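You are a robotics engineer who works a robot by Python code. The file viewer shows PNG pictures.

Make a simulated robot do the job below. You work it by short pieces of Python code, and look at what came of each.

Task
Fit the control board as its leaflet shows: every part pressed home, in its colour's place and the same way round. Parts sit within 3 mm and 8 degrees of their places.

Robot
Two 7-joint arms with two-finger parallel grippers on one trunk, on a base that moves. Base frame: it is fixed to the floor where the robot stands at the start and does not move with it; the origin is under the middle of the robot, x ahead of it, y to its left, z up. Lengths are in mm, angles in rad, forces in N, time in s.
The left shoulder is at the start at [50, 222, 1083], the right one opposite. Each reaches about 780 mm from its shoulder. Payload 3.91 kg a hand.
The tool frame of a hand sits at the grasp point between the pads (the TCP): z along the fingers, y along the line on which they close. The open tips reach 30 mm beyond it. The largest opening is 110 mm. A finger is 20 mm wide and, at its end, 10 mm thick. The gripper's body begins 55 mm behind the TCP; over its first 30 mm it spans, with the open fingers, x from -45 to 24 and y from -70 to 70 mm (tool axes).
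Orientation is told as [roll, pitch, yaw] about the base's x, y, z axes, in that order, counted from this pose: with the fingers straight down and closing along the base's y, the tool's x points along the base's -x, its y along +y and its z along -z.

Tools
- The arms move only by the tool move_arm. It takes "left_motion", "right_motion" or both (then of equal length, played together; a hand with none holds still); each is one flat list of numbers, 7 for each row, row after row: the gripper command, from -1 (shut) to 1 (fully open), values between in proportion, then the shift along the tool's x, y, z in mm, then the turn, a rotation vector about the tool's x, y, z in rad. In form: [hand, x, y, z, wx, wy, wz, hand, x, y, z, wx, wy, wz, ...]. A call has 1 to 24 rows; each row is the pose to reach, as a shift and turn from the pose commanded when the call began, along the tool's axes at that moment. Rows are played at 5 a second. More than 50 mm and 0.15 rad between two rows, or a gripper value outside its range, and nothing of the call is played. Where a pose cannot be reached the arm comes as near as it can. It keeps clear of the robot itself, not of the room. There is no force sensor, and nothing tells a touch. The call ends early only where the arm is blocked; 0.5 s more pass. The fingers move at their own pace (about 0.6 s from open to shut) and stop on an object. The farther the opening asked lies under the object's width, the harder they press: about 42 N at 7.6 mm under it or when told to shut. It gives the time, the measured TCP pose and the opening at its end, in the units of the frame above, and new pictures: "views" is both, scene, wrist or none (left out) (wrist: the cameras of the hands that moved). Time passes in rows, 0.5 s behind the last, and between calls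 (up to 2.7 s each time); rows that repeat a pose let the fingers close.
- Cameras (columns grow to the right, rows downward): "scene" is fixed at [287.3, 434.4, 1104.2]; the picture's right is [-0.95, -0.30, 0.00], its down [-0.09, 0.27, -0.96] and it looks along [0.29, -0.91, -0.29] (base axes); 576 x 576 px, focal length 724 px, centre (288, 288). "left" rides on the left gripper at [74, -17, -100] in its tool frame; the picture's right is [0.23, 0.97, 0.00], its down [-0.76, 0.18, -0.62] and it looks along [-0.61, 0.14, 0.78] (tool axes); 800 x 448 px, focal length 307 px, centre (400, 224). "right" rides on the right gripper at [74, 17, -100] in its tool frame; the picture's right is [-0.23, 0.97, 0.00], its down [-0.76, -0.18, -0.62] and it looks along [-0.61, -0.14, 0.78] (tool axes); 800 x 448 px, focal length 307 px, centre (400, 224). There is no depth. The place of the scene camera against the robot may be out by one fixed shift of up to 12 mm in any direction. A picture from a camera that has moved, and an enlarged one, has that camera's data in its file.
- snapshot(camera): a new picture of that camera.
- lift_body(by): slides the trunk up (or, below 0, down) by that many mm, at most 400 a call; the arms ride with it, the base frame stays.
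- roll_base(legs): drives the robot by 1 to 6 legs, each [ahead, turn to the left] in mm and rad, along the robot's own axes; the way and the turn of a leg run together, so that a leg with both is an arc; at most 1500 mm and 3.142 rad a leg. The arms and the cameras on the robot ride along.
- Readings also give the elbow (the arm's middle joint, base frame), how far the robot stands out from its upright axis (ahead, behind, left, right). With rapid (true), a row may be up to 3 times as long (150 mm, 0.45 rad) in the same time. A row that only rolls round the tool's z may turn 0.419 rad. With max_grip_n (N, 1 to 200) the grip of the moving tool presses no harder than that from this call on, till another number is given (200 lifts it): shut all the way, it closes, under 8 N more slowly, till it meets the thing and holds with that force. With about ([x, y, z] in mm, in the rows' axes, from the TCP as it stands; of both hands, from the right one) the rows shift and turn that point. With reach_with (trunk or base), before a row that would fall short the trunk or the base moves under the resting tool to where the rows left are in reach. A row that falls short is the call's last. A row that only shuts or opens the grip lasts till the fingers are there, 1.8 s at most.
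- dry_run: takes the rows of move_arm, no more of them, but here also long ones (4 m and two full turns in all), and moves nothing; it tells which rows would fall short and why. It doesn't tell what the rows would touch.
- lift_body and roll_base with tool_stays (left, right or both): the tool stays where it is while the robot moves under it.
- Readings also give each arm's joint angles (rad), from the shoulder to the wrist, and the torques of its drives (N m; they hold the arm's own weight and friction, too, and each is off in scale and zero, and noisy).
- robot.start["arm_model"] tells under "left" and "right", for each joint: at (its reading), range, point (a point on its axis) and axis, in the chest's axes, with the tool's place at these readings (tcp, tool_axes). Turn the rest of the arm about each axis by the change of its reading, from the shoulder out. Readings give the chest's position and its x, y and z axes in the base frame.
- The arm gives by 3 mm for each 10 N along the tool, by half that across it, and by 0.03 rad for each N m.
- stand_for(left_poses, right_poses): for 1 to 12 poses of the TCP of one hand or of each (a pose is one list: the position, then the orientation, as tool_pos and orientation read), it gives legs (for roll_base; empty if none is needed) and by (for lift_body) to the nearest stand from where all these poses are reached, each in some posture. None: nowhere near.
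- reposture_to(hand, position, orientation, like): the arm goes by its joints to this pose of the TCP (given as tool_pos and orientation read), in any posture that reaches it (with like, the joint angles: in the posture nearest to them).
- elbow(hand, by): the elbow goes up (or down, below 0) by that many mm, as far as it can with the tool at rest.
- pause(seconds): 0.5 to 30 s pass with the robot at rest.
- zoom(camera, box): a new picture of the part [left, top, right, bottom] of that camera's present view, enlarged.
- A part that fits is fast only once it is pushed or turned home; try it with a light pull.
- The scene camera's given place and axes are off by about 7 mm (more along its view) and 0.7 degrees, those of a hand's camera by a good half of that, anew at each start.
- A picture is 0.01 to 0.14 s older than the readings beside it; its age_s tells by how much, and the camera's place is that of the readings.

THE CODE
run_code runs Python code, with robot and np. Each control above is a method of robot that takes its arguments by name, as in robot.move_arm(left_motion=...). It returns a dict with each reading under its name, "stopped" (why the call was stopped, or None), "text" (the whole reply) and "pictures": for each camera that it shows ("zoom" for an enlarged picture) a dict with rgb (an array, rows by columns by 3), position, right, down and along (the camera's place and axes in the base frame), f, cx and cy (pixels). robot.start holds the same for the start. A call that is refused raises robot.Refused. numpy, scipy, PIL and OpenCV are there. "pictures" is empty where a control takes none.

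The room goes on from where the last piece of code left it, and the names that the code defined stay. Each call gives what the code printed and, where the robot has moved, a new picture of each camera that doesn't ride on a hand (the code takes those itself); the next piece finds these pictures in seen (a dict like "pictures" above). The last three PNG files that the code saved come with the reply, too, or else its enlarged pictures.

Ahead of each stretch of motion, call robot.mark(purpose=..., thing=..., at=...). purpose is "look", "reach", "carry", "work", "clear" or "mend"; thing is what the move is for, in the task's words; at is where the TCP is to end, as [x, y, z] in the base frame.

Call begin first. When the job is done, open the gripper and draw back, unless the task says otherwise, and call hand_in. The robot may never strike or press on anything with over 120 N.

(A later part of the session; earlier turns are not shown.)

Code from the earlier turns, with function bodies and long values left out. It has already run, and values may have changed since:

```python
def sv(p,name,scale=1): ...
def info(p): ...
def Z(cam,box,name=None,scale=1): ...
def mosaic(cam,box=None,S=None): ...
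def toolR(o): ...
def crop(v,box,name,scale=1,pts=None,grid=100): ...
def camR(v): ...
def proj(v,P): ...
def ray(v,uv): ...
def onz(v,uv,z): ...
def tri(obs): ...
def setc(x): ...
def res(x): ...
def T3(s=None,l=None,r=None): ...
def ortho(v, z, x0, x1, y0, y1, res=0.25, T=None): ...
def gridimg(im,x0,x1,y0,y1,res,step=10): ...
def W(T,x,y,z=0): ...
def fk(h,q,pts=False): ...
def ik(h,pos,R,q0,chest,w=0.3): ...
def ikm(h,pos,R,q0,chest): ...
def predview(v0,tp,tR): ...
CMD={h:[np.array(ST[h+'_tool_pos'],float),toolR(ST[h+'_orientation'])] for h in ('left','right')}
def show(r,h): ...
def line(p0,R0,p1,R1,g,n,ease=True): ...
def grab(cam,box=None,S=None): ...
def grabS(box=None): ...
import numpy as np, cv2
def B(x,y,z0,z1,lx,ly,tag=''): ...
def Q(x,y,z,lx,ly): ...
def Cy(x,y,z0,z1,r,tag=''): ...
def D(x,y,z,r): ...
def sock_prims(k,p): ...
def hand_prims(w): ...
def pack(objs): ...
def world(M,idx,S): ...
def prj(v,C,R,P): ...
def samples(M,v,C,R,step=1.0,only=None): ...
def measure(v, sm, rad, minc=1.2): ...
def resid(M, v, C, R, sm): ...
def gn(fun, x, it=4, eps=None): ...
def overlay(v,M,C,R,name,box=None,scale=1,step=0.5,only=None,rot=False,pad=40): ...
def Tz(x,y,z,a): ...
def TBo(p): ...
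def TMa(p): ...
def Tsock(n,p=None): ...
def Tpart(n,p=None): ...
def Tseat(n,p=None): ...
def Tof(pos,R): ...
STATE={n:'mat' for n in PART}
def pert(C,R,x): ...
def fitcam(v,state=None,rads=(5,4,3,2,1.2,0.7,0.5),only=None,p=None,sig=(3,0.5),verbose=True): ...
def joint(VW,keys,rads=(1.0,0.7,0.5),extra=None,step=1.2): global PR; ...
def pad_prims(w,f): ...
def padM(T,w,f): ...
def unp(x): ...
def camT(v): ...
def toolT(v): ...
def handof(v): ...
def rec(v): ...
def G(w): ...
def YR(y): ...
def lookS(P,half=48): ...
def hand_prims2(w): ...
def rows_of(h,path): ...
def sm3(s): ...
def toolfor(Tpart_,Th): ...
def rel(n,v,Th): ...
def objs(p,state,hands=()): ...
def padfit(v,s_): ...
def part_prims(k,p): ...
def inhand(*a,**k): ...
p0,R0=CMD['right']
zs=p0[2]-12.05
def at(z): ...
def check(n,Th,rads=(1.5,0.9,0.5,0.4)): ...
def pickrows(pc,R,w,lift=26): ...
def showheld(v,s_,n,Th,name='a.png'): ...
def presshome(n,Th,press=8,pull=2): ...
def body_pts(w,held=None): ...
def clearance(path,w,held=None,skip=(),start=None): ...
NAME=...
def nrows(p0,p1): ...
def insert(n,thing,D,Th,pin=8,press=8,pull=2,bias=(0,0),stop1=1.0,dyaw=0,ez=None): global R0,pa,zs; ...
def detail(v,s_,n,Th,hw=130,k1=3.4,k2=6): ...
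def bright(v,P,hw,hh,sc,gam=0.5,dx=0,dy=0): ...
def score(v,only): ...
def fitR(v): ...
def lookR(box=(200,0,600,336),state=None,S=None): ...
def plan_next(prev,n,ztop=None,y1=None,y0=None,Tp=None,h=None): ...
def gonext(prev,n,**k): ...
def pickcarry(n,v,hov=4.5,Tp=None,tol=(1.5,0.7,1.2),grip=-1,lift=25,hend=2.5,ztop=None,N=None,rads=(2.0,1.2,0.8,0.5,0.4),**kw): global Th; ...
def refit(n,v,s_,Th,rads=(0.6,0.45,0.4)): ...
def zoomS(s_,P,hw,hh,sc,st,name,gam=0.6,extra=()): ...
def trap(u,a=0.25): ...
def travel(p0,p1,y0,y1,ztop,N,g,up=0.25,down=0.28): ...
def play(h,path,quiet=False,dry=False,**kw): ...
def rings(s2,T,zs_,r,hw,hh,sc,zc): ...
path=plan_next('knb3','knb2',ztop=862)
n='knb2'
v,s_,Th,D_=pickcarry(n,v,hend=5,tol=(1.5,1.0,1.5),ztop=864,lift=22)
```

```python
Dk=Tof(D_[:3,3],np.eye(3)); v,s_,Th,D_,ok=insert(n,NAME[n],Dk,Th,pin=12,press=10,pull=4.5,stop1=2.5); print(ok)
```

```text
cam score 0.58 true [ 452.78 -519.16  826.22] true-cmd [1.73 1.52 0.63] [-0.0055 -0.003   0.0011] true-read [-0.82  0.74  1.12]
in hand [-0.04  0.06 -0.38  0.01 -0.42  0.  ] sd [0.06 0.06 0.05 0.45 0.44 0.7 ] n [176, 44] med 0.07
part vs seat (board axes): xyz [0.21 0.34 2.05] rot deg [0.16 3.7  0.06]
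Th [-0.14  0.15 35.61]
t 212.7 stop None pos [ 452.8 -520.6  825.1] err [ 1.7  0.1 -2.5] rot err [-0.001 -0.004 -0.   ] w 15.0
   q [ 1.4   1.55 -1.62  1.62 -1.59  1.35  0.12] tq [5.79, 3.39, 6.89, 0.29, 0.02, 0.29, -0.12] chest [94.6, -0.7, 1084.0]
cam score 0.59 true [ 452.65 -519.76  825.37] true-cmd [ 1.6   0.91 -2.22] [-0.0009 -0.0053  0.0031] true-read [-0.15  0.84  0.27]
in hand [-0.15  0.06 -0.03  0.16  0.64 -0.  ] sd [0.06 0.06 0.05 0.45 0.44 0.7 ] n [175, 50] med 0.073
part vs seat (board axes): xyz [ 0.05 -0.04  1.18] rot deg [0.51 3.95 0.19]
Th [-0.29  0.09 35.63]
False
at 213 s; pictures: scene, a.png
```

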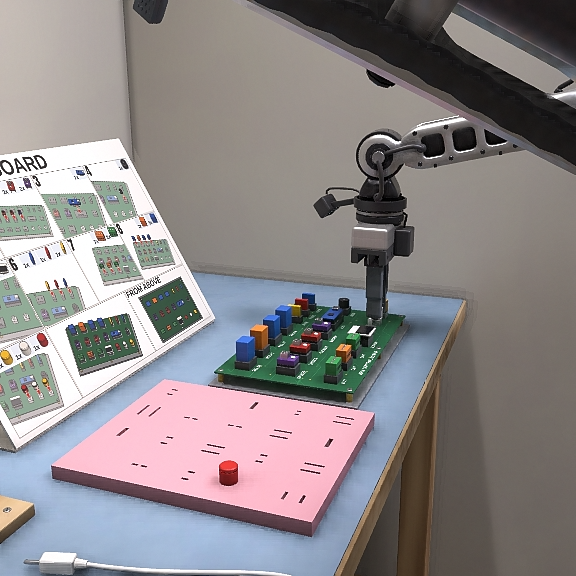

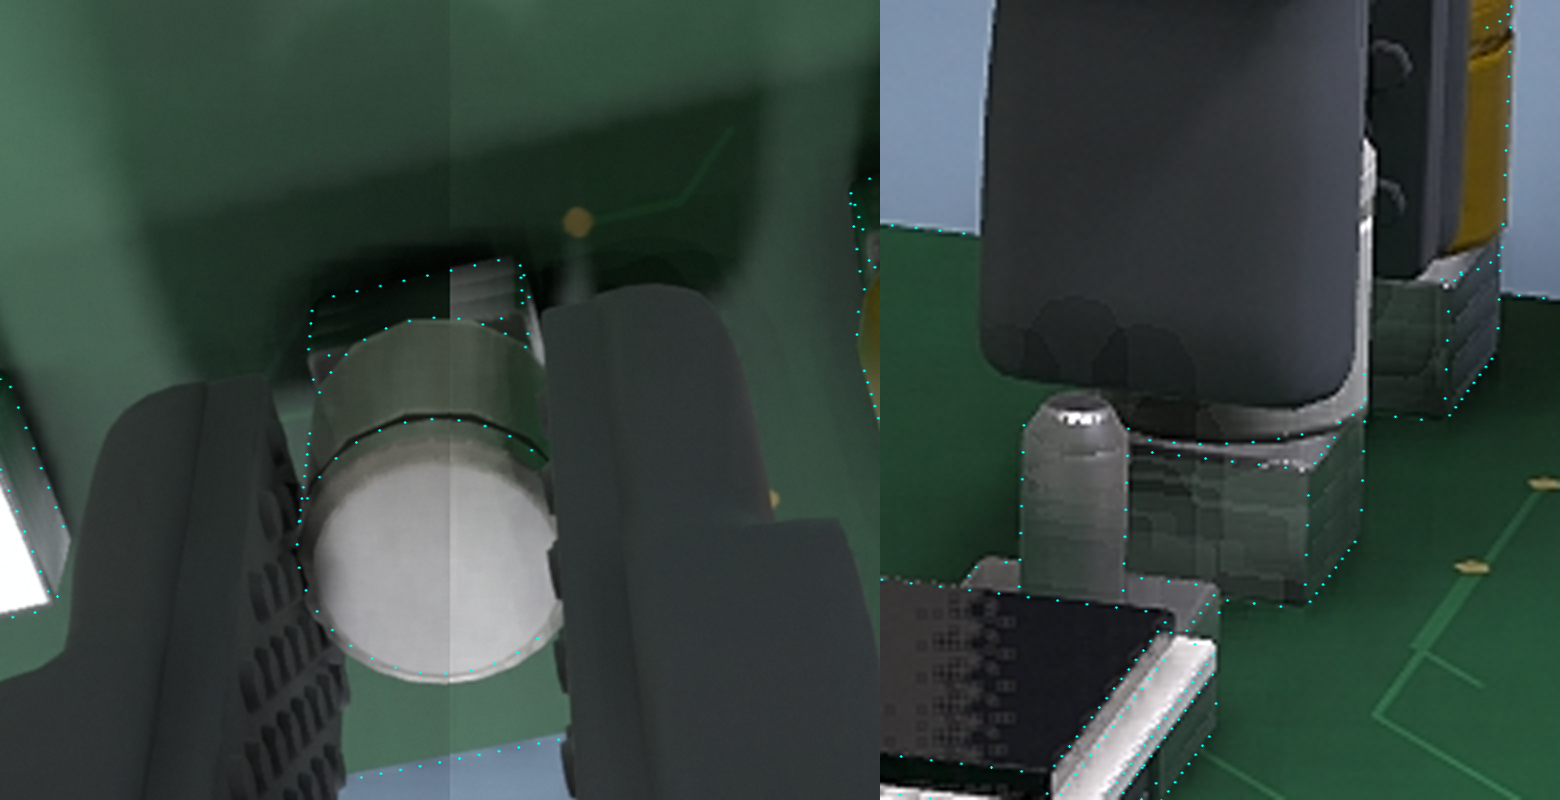

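```python
STATE['knb2']='seat'
path=plan_next('knb2','knb1',ztop=862); print(len(path))
v=gonext('knb2','knb1',ztop=862); n='knb1'
```

```text
21
[(3.9, 'F.knb3'), (3.9, 'F.knb3'), (4.0, 'F.knb3'), (11.0, 'F.knb3'), (19.6, 'F.knb2'), (26.2, 'F.knb2'), (27.5, 'F.trm3'), (27.5, 'F.trm3'), (27.5, 'F.trm2'), (27.5, 'F.trm1'), (27.5, 'F.trm1'), (38.1, 'F.trm1'), (76.2, 'P.knb1'), (49.0, 'P.knb1'), (42.2, 'P.knb1'), (30.8, 'P.knb1'), (16.0, 'P.knb1'), (8.9, 'P.knb1'), (5.2, 'P.knb1'), (5.2, 'P.knb1'), (5.2, 'P.knb1')]
t 217.4 stop None pos [502.2 -92.9 808.4] err [ 1.4  1.9 -1.8] rot err [ 0.001 -0.    -0.001] w 28.4
   q [ 1.37  0.56 -1.61  1.83 -1.78  1.47  1.34] tq [11.94, 0.97, 6.65, 1.53, -0.14, -0.03, -0.01] chest [93.6, 1.3, 1086.7]
cam score 0.78 true [501.98 -94.16 810.78] true-cmd [1.15 0.63 0.6 ] [ 0.0008 -0.0003 -0.0007] true-read [-0.22 -1.26  2.38]
tool vs part [ 0.84  0.17 36.9 ]
at 217 s; pictures: scene, a.png
```

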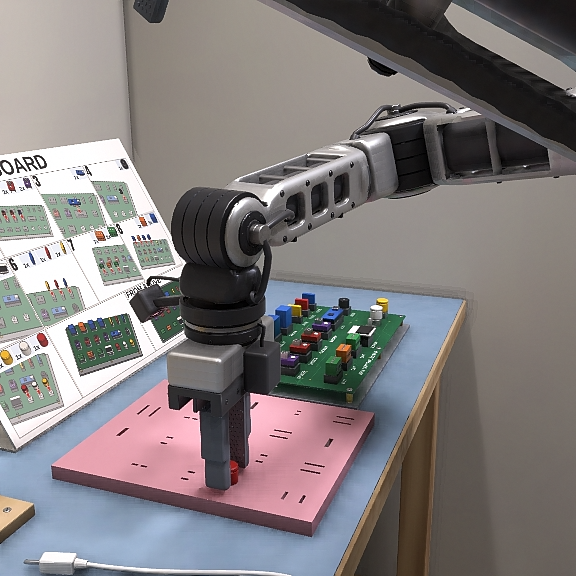

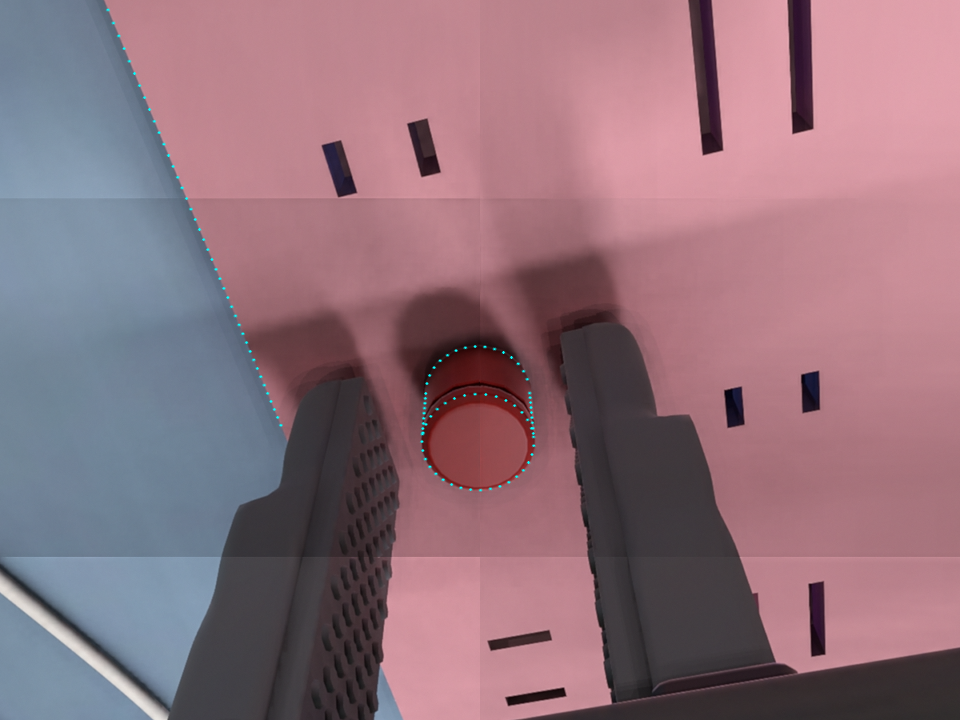

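```python
EB=np.array([1.3,0.7,0.3])
v,s_,Th,D_=pickcarry(n,v,hend=5,tol=(1.5,1.0,1.5),ztop=864,lift=22)
```

```text
[(1000000000.0, ''), (1000000000.0, ''), (1000000000.0, ''), (1000000000.0, ''), (1000000000.0, ''), (49.8, 'F.trm1'), (25.9, 'F.trm1'), (22.6, 'F.trm1'), (22.6, 'F.trm1'), (22.6, 'F.trm2'), (22.6, 'F.trm3'), (27.1, 'F.scr'), (20.3, 'S.knb1'), (12.8, 'S.knb1'), (9.0, 'S.knb1'), (4.0, 'S.knb1')]
t 222.1 stop None pos [ 455.4 -485.6  840.7] err [ 1.5 -0.3 -1.2] rot err [ 0.001 -0.    -0.001] w 15.4
   q [ 1.33  1.54 -1.5   1.72 -1.6   1.4   0.24] tq [5.96, 2.68, 6.7, 0.04, -0.09, -0.07, -0.06] chest [94.1, -0.3, 1085.4]
cam score 0.6 true [ 455.99 -485.62  842.42] true-cmd [ 2.09 -0.27  0.56] [ 0.0042 -0.003   0.0015] true-read [ 0.59 -0.02  1.72]
in hand [ 0.71  0.16  1.25  0.26  1.25 -0.  ] sd [0.05 0.05 0.04 0.44 0.46 0.7 ] n [180, 101] med 0.054
part vs seat (board axes): xyz [ 1.64 -0.61 18.22] rot deg [0.4  0.56 0.11]
Th [-0.14  0.09 35.65]
tips [ 1.64 -0.61 18.22  1.  ]
at 222 s; pictures: scene, a.png
```

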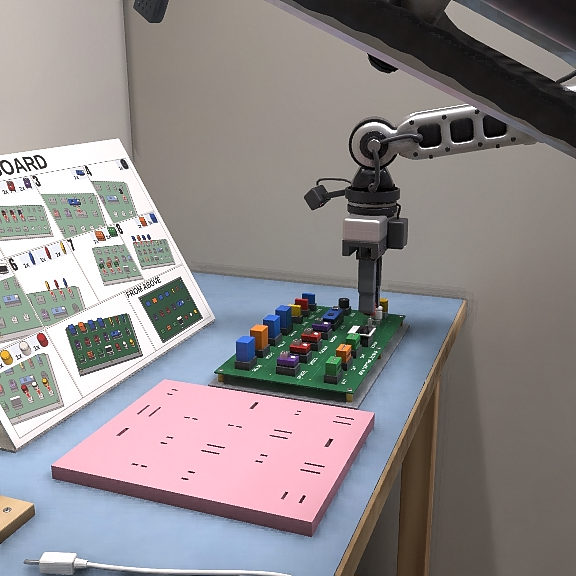

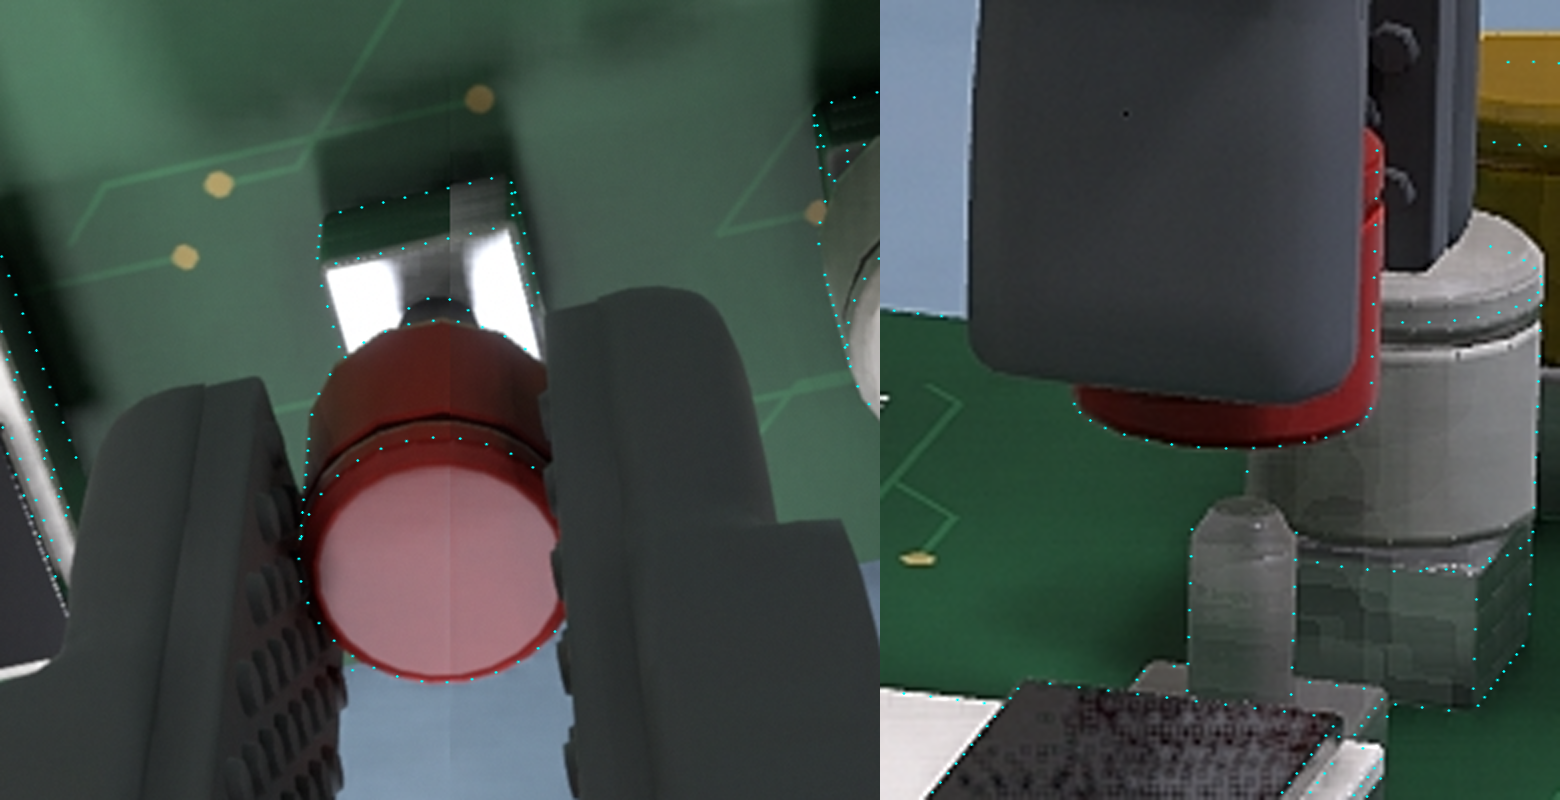

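```python
Dk=Tof(D_[:3,3],np.eye(3)); v,s_,Th,D_,ok=insert(n,NAME[n],Dk,Th,pin=12,press=10,pull=4.5,stop1=2.5); print(ok)
```

```text
cam score 0.59 true [ 454.1  -484.71  826.67] true-cmd [ 1.8  -0.07  0.67] [ 0.0019 -0.0071  0.0004] true-read [ 0.3   1.29 -0.33]
in hand [-0.23  0.02 -0.26  0.84  6.05 -0.02] sd [0.06 0.06 0.07 0.46 0.45 0.7 ] n [180, 30] med 0.058
part vs seat (board axes): xyz [-0.37  0.14  2.21] rot deg [0.76 3.78 0.04]
Th [-0.37  0.07 35.91]
t 224.6 stop None pos [ 453.2 -485.6  826.4] err [ 0.9 -1.  -1.6] rot err [-0.001 -0.005 -0.002] w 15.4
   q [ 1.29  1.54 -1.51  1.73 -1.62  1.35  0.25] tq [6.45, 4.32, 7.57, 1.34, 0.44, 0.53, -0.11] chest [94.3, -1.2, 1085.9]
cam score 0.59 true [ 454.55 -485.01  825.6 ] true-cmd [ 2.26 -0.36 -2.4 ] [ 0.002  -0.006   0.0005] true-read [ 1.35  0.59 -0.8 ]
in hand [-0.32  0.17 -0.28  0.67  1.4  -0.  ] sd [0.06 0.06 0.07 0.45 0.45 0.7 ] n [180, 35] med 0.071
part vs seat (board axes): xyz [-0.29  0.04  0.88] rot deg [1.14 4.64 0.04]
Th [-0.71 -0.1  36.16]
False
at 225 s; pictures: scene, a.png
```

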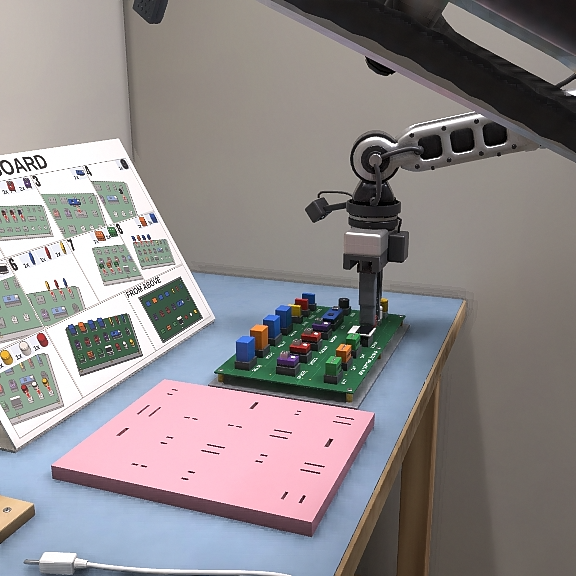

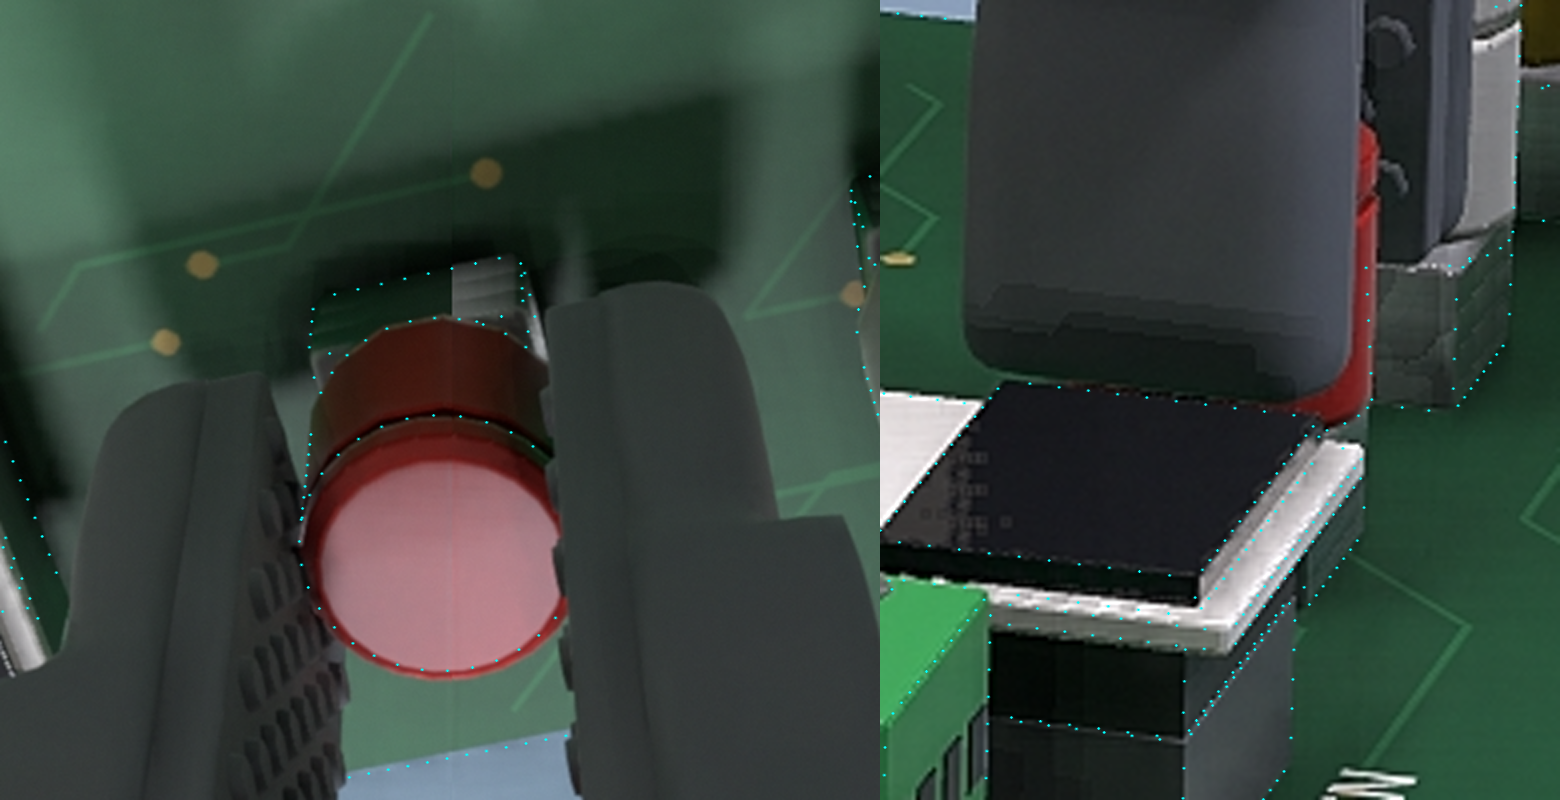

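```python
STATE['knb1']='seat'
p0,R_=CMD['right']; g0=G(24)
path=[(p0,R_,g0),(p0+[0,0,5],R_,g0),(p0+[0,0,16],R_,g0),(p0+[0,0,38],R_,g0),(p0+[-4,0,72],R_,0.0),(p0+[-14,0,110],R_,0.6),(p0+[-28,0,143],R_,1),(p0+[-41,0,165],R_,1),(p0+[-48,0,174],R_,1)]
print(clearance(path[:4],24,skip=('S.knb1','F.knb1')))
robot.mark(purpose='clear',thing=NAME['knb1'],at=path[-1][0].tolist())
r=play('right',path,dry=True)
Z('scene',[205,270,425,410],'a.png',1.0)
```

```text
[(5.0, 'F.scr'), (5.0, 'F.knb2'), (5.4, 'F.knb2'), (16.6, 'F.knb2')]
every row is in reach
t 227.1 stop None pos [ 405.8 -483.8 1003.7] err [1.5 0.8 1.7] rot err [ 0.004 -0.001 -0.002] w 110.0
   q [ 1.53  1.65 -1.16  1.83 -1.46  1.93  0.26] tq [4.29, 1.02, 6.29, -0.13, -0.01, 0.01, -0.07] chest [94.6, -0.0, 1082.2]
at 227 s; pictures: scene, a.png
```

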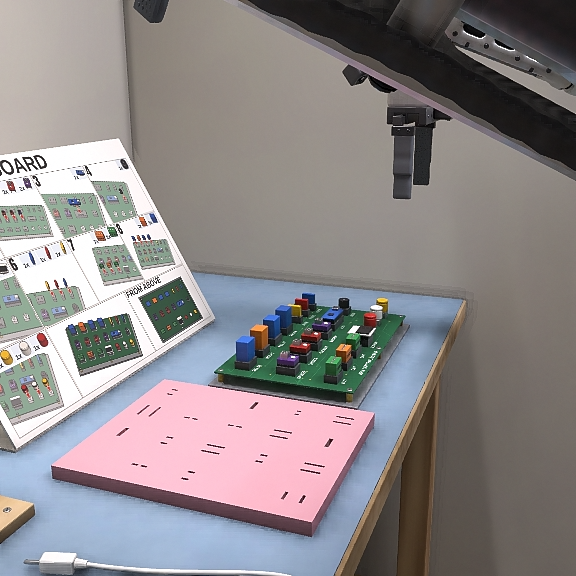

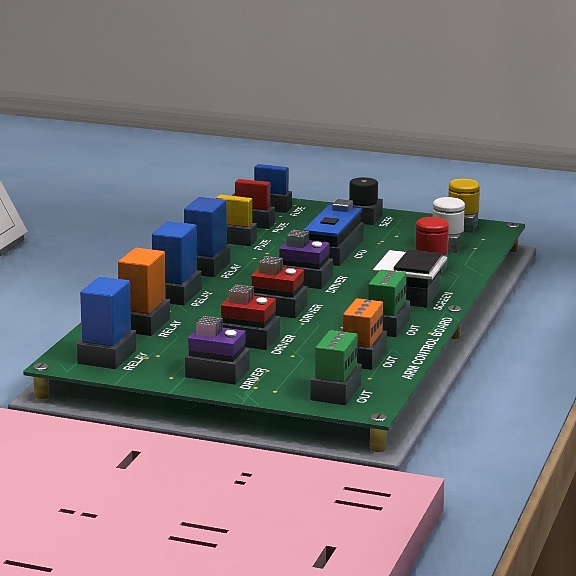

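```python
from PIL import Image
import cv2
def tile(cam,l,t,w,nx,ny):
    rows=[]
    for j in range(ny):
        rows.append(np.hstack([robot.zoom(camera=cam,box=[l+i*w,t+j*w,l+(i+1)*w,t+(j+1)*w])['pictures']['zoom']['rgb'] for i in range(nx)]))
    return np.vstack(rows)
b=tile('scene',222,280,64,3,2); Image.fromarray(b).save('a.png')
l=tile('scene',52,268,80,2,2); Image.fromarray(l).save('b.png')
pl=robot.snapshot(camera='left')['pictures']['left']['rgb']; pr=robot.snapshot(camera='right')['pictures']['right']['rgb']
Image.fromarray(np.vstack([pl,pr])).save('c.png')
```

```text
at 227 s; pictures: a.png, b.png, c.png
```

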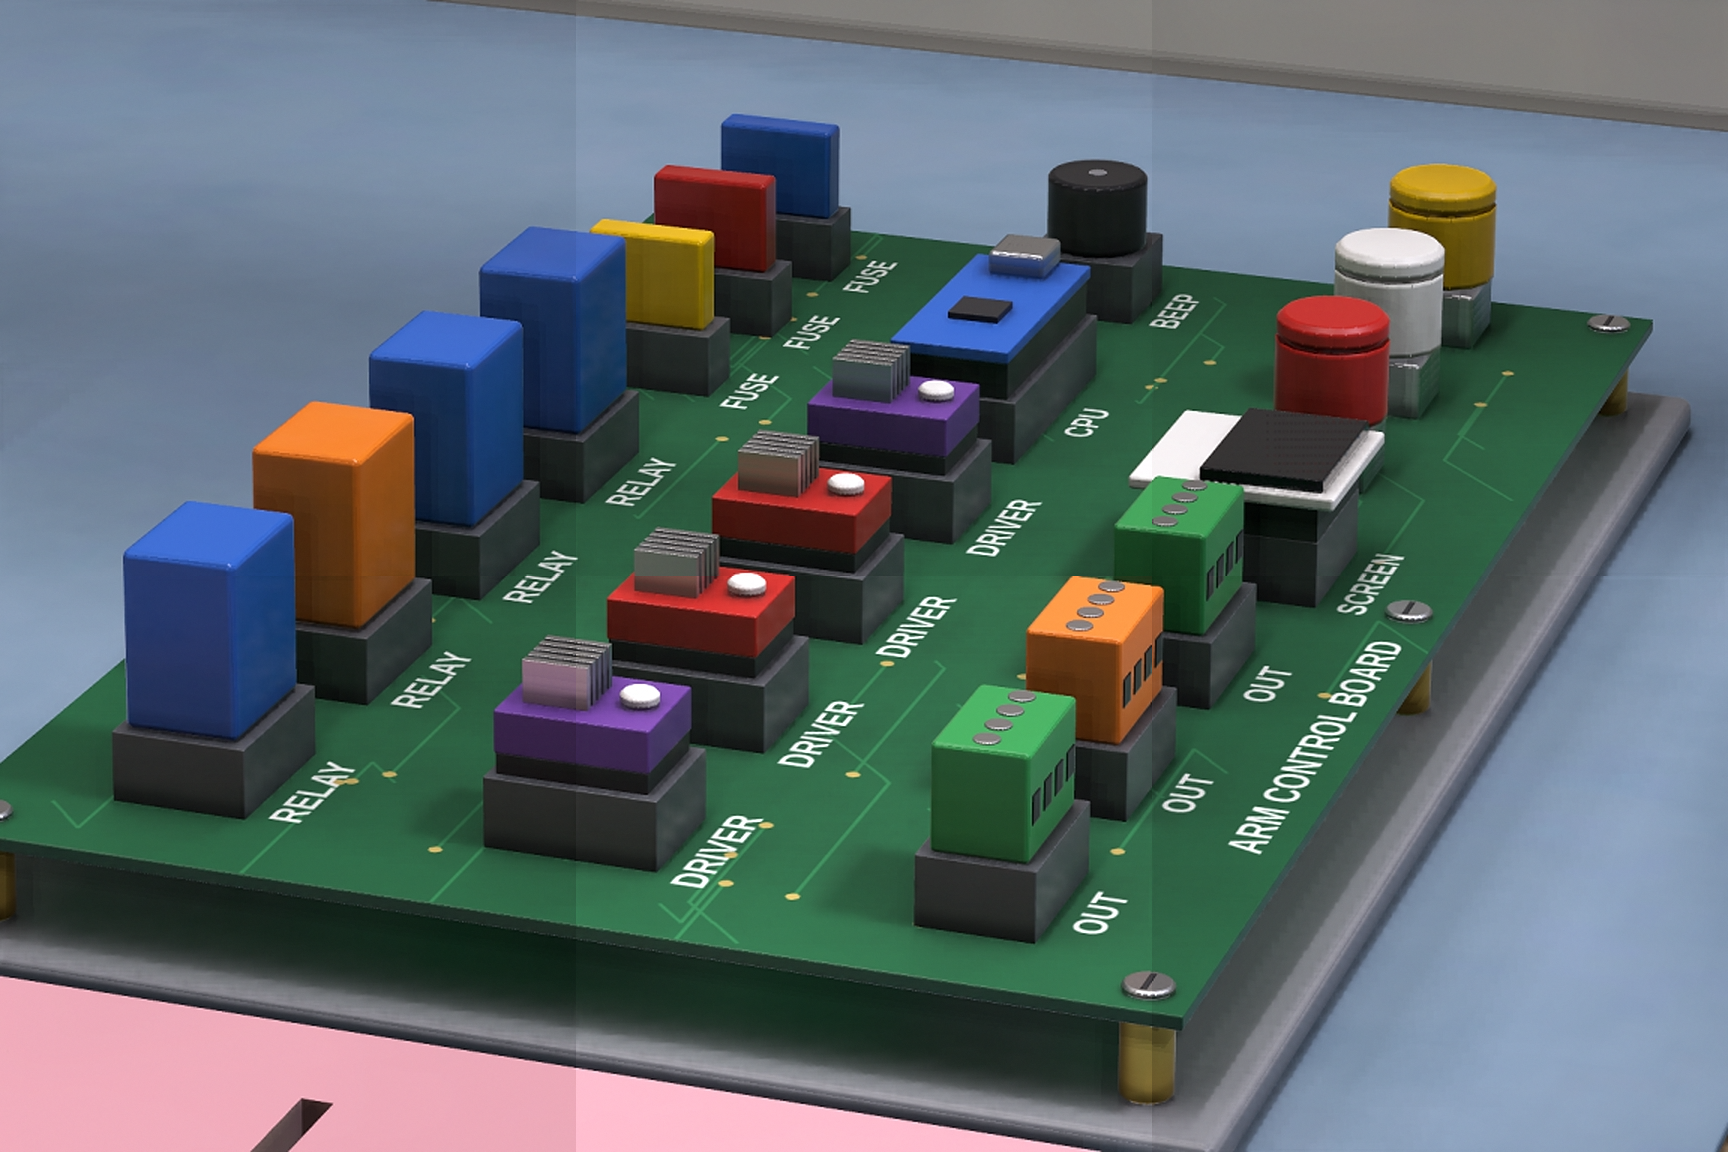

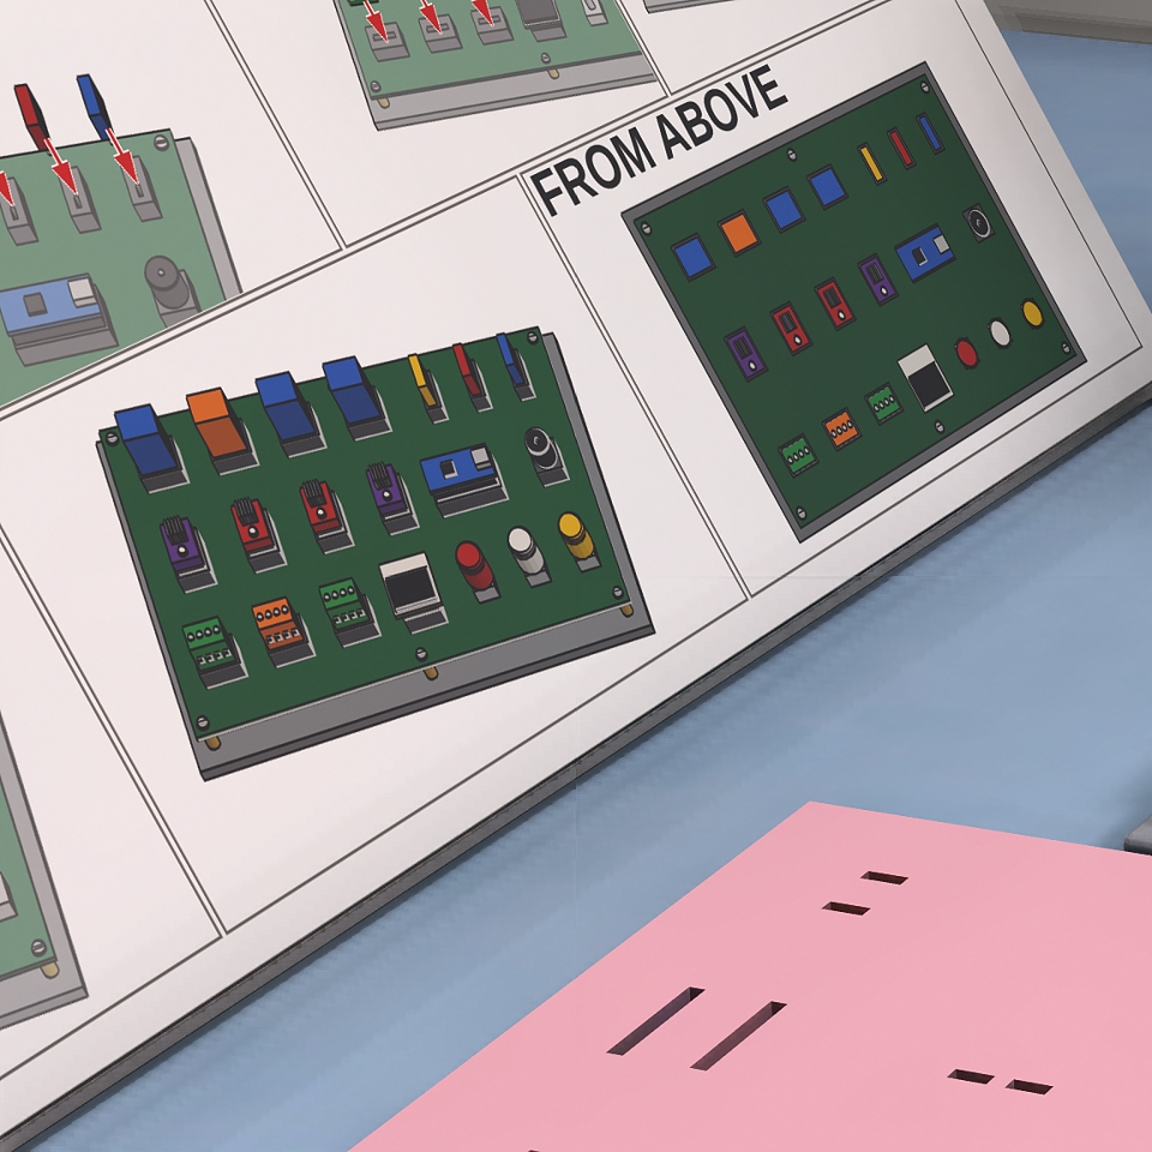

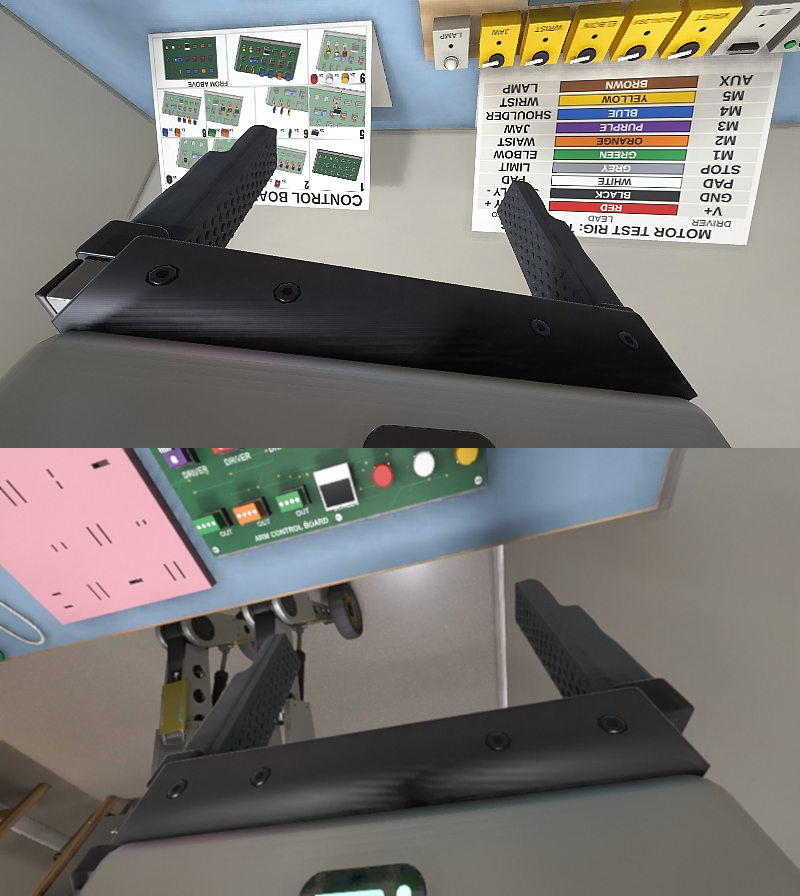

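```python
def tile2(cam,l,t,w):
    return robot.zoom(camera=cam,box=[l,t,l+w,t+w])['pictures']['zoom']['rgb']
a=np.hstack([tile2('scene',286,290,36),tile2('scene',326,293,36),tile2('scene',360,295,36)])
Image.fromarray(a).save('a.png')
```

```text
at 227 s; pictures: a.png
```

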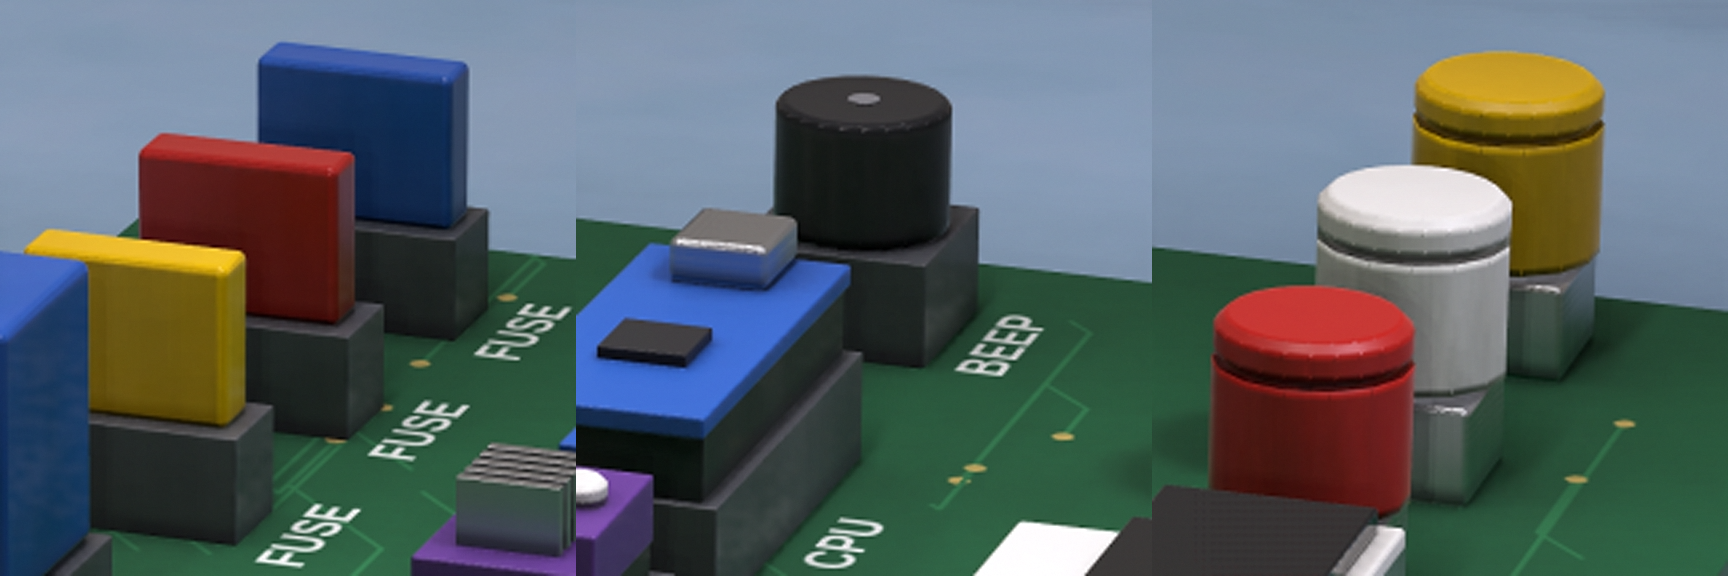

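Request:
hand_in()

```text
Handed in.
```

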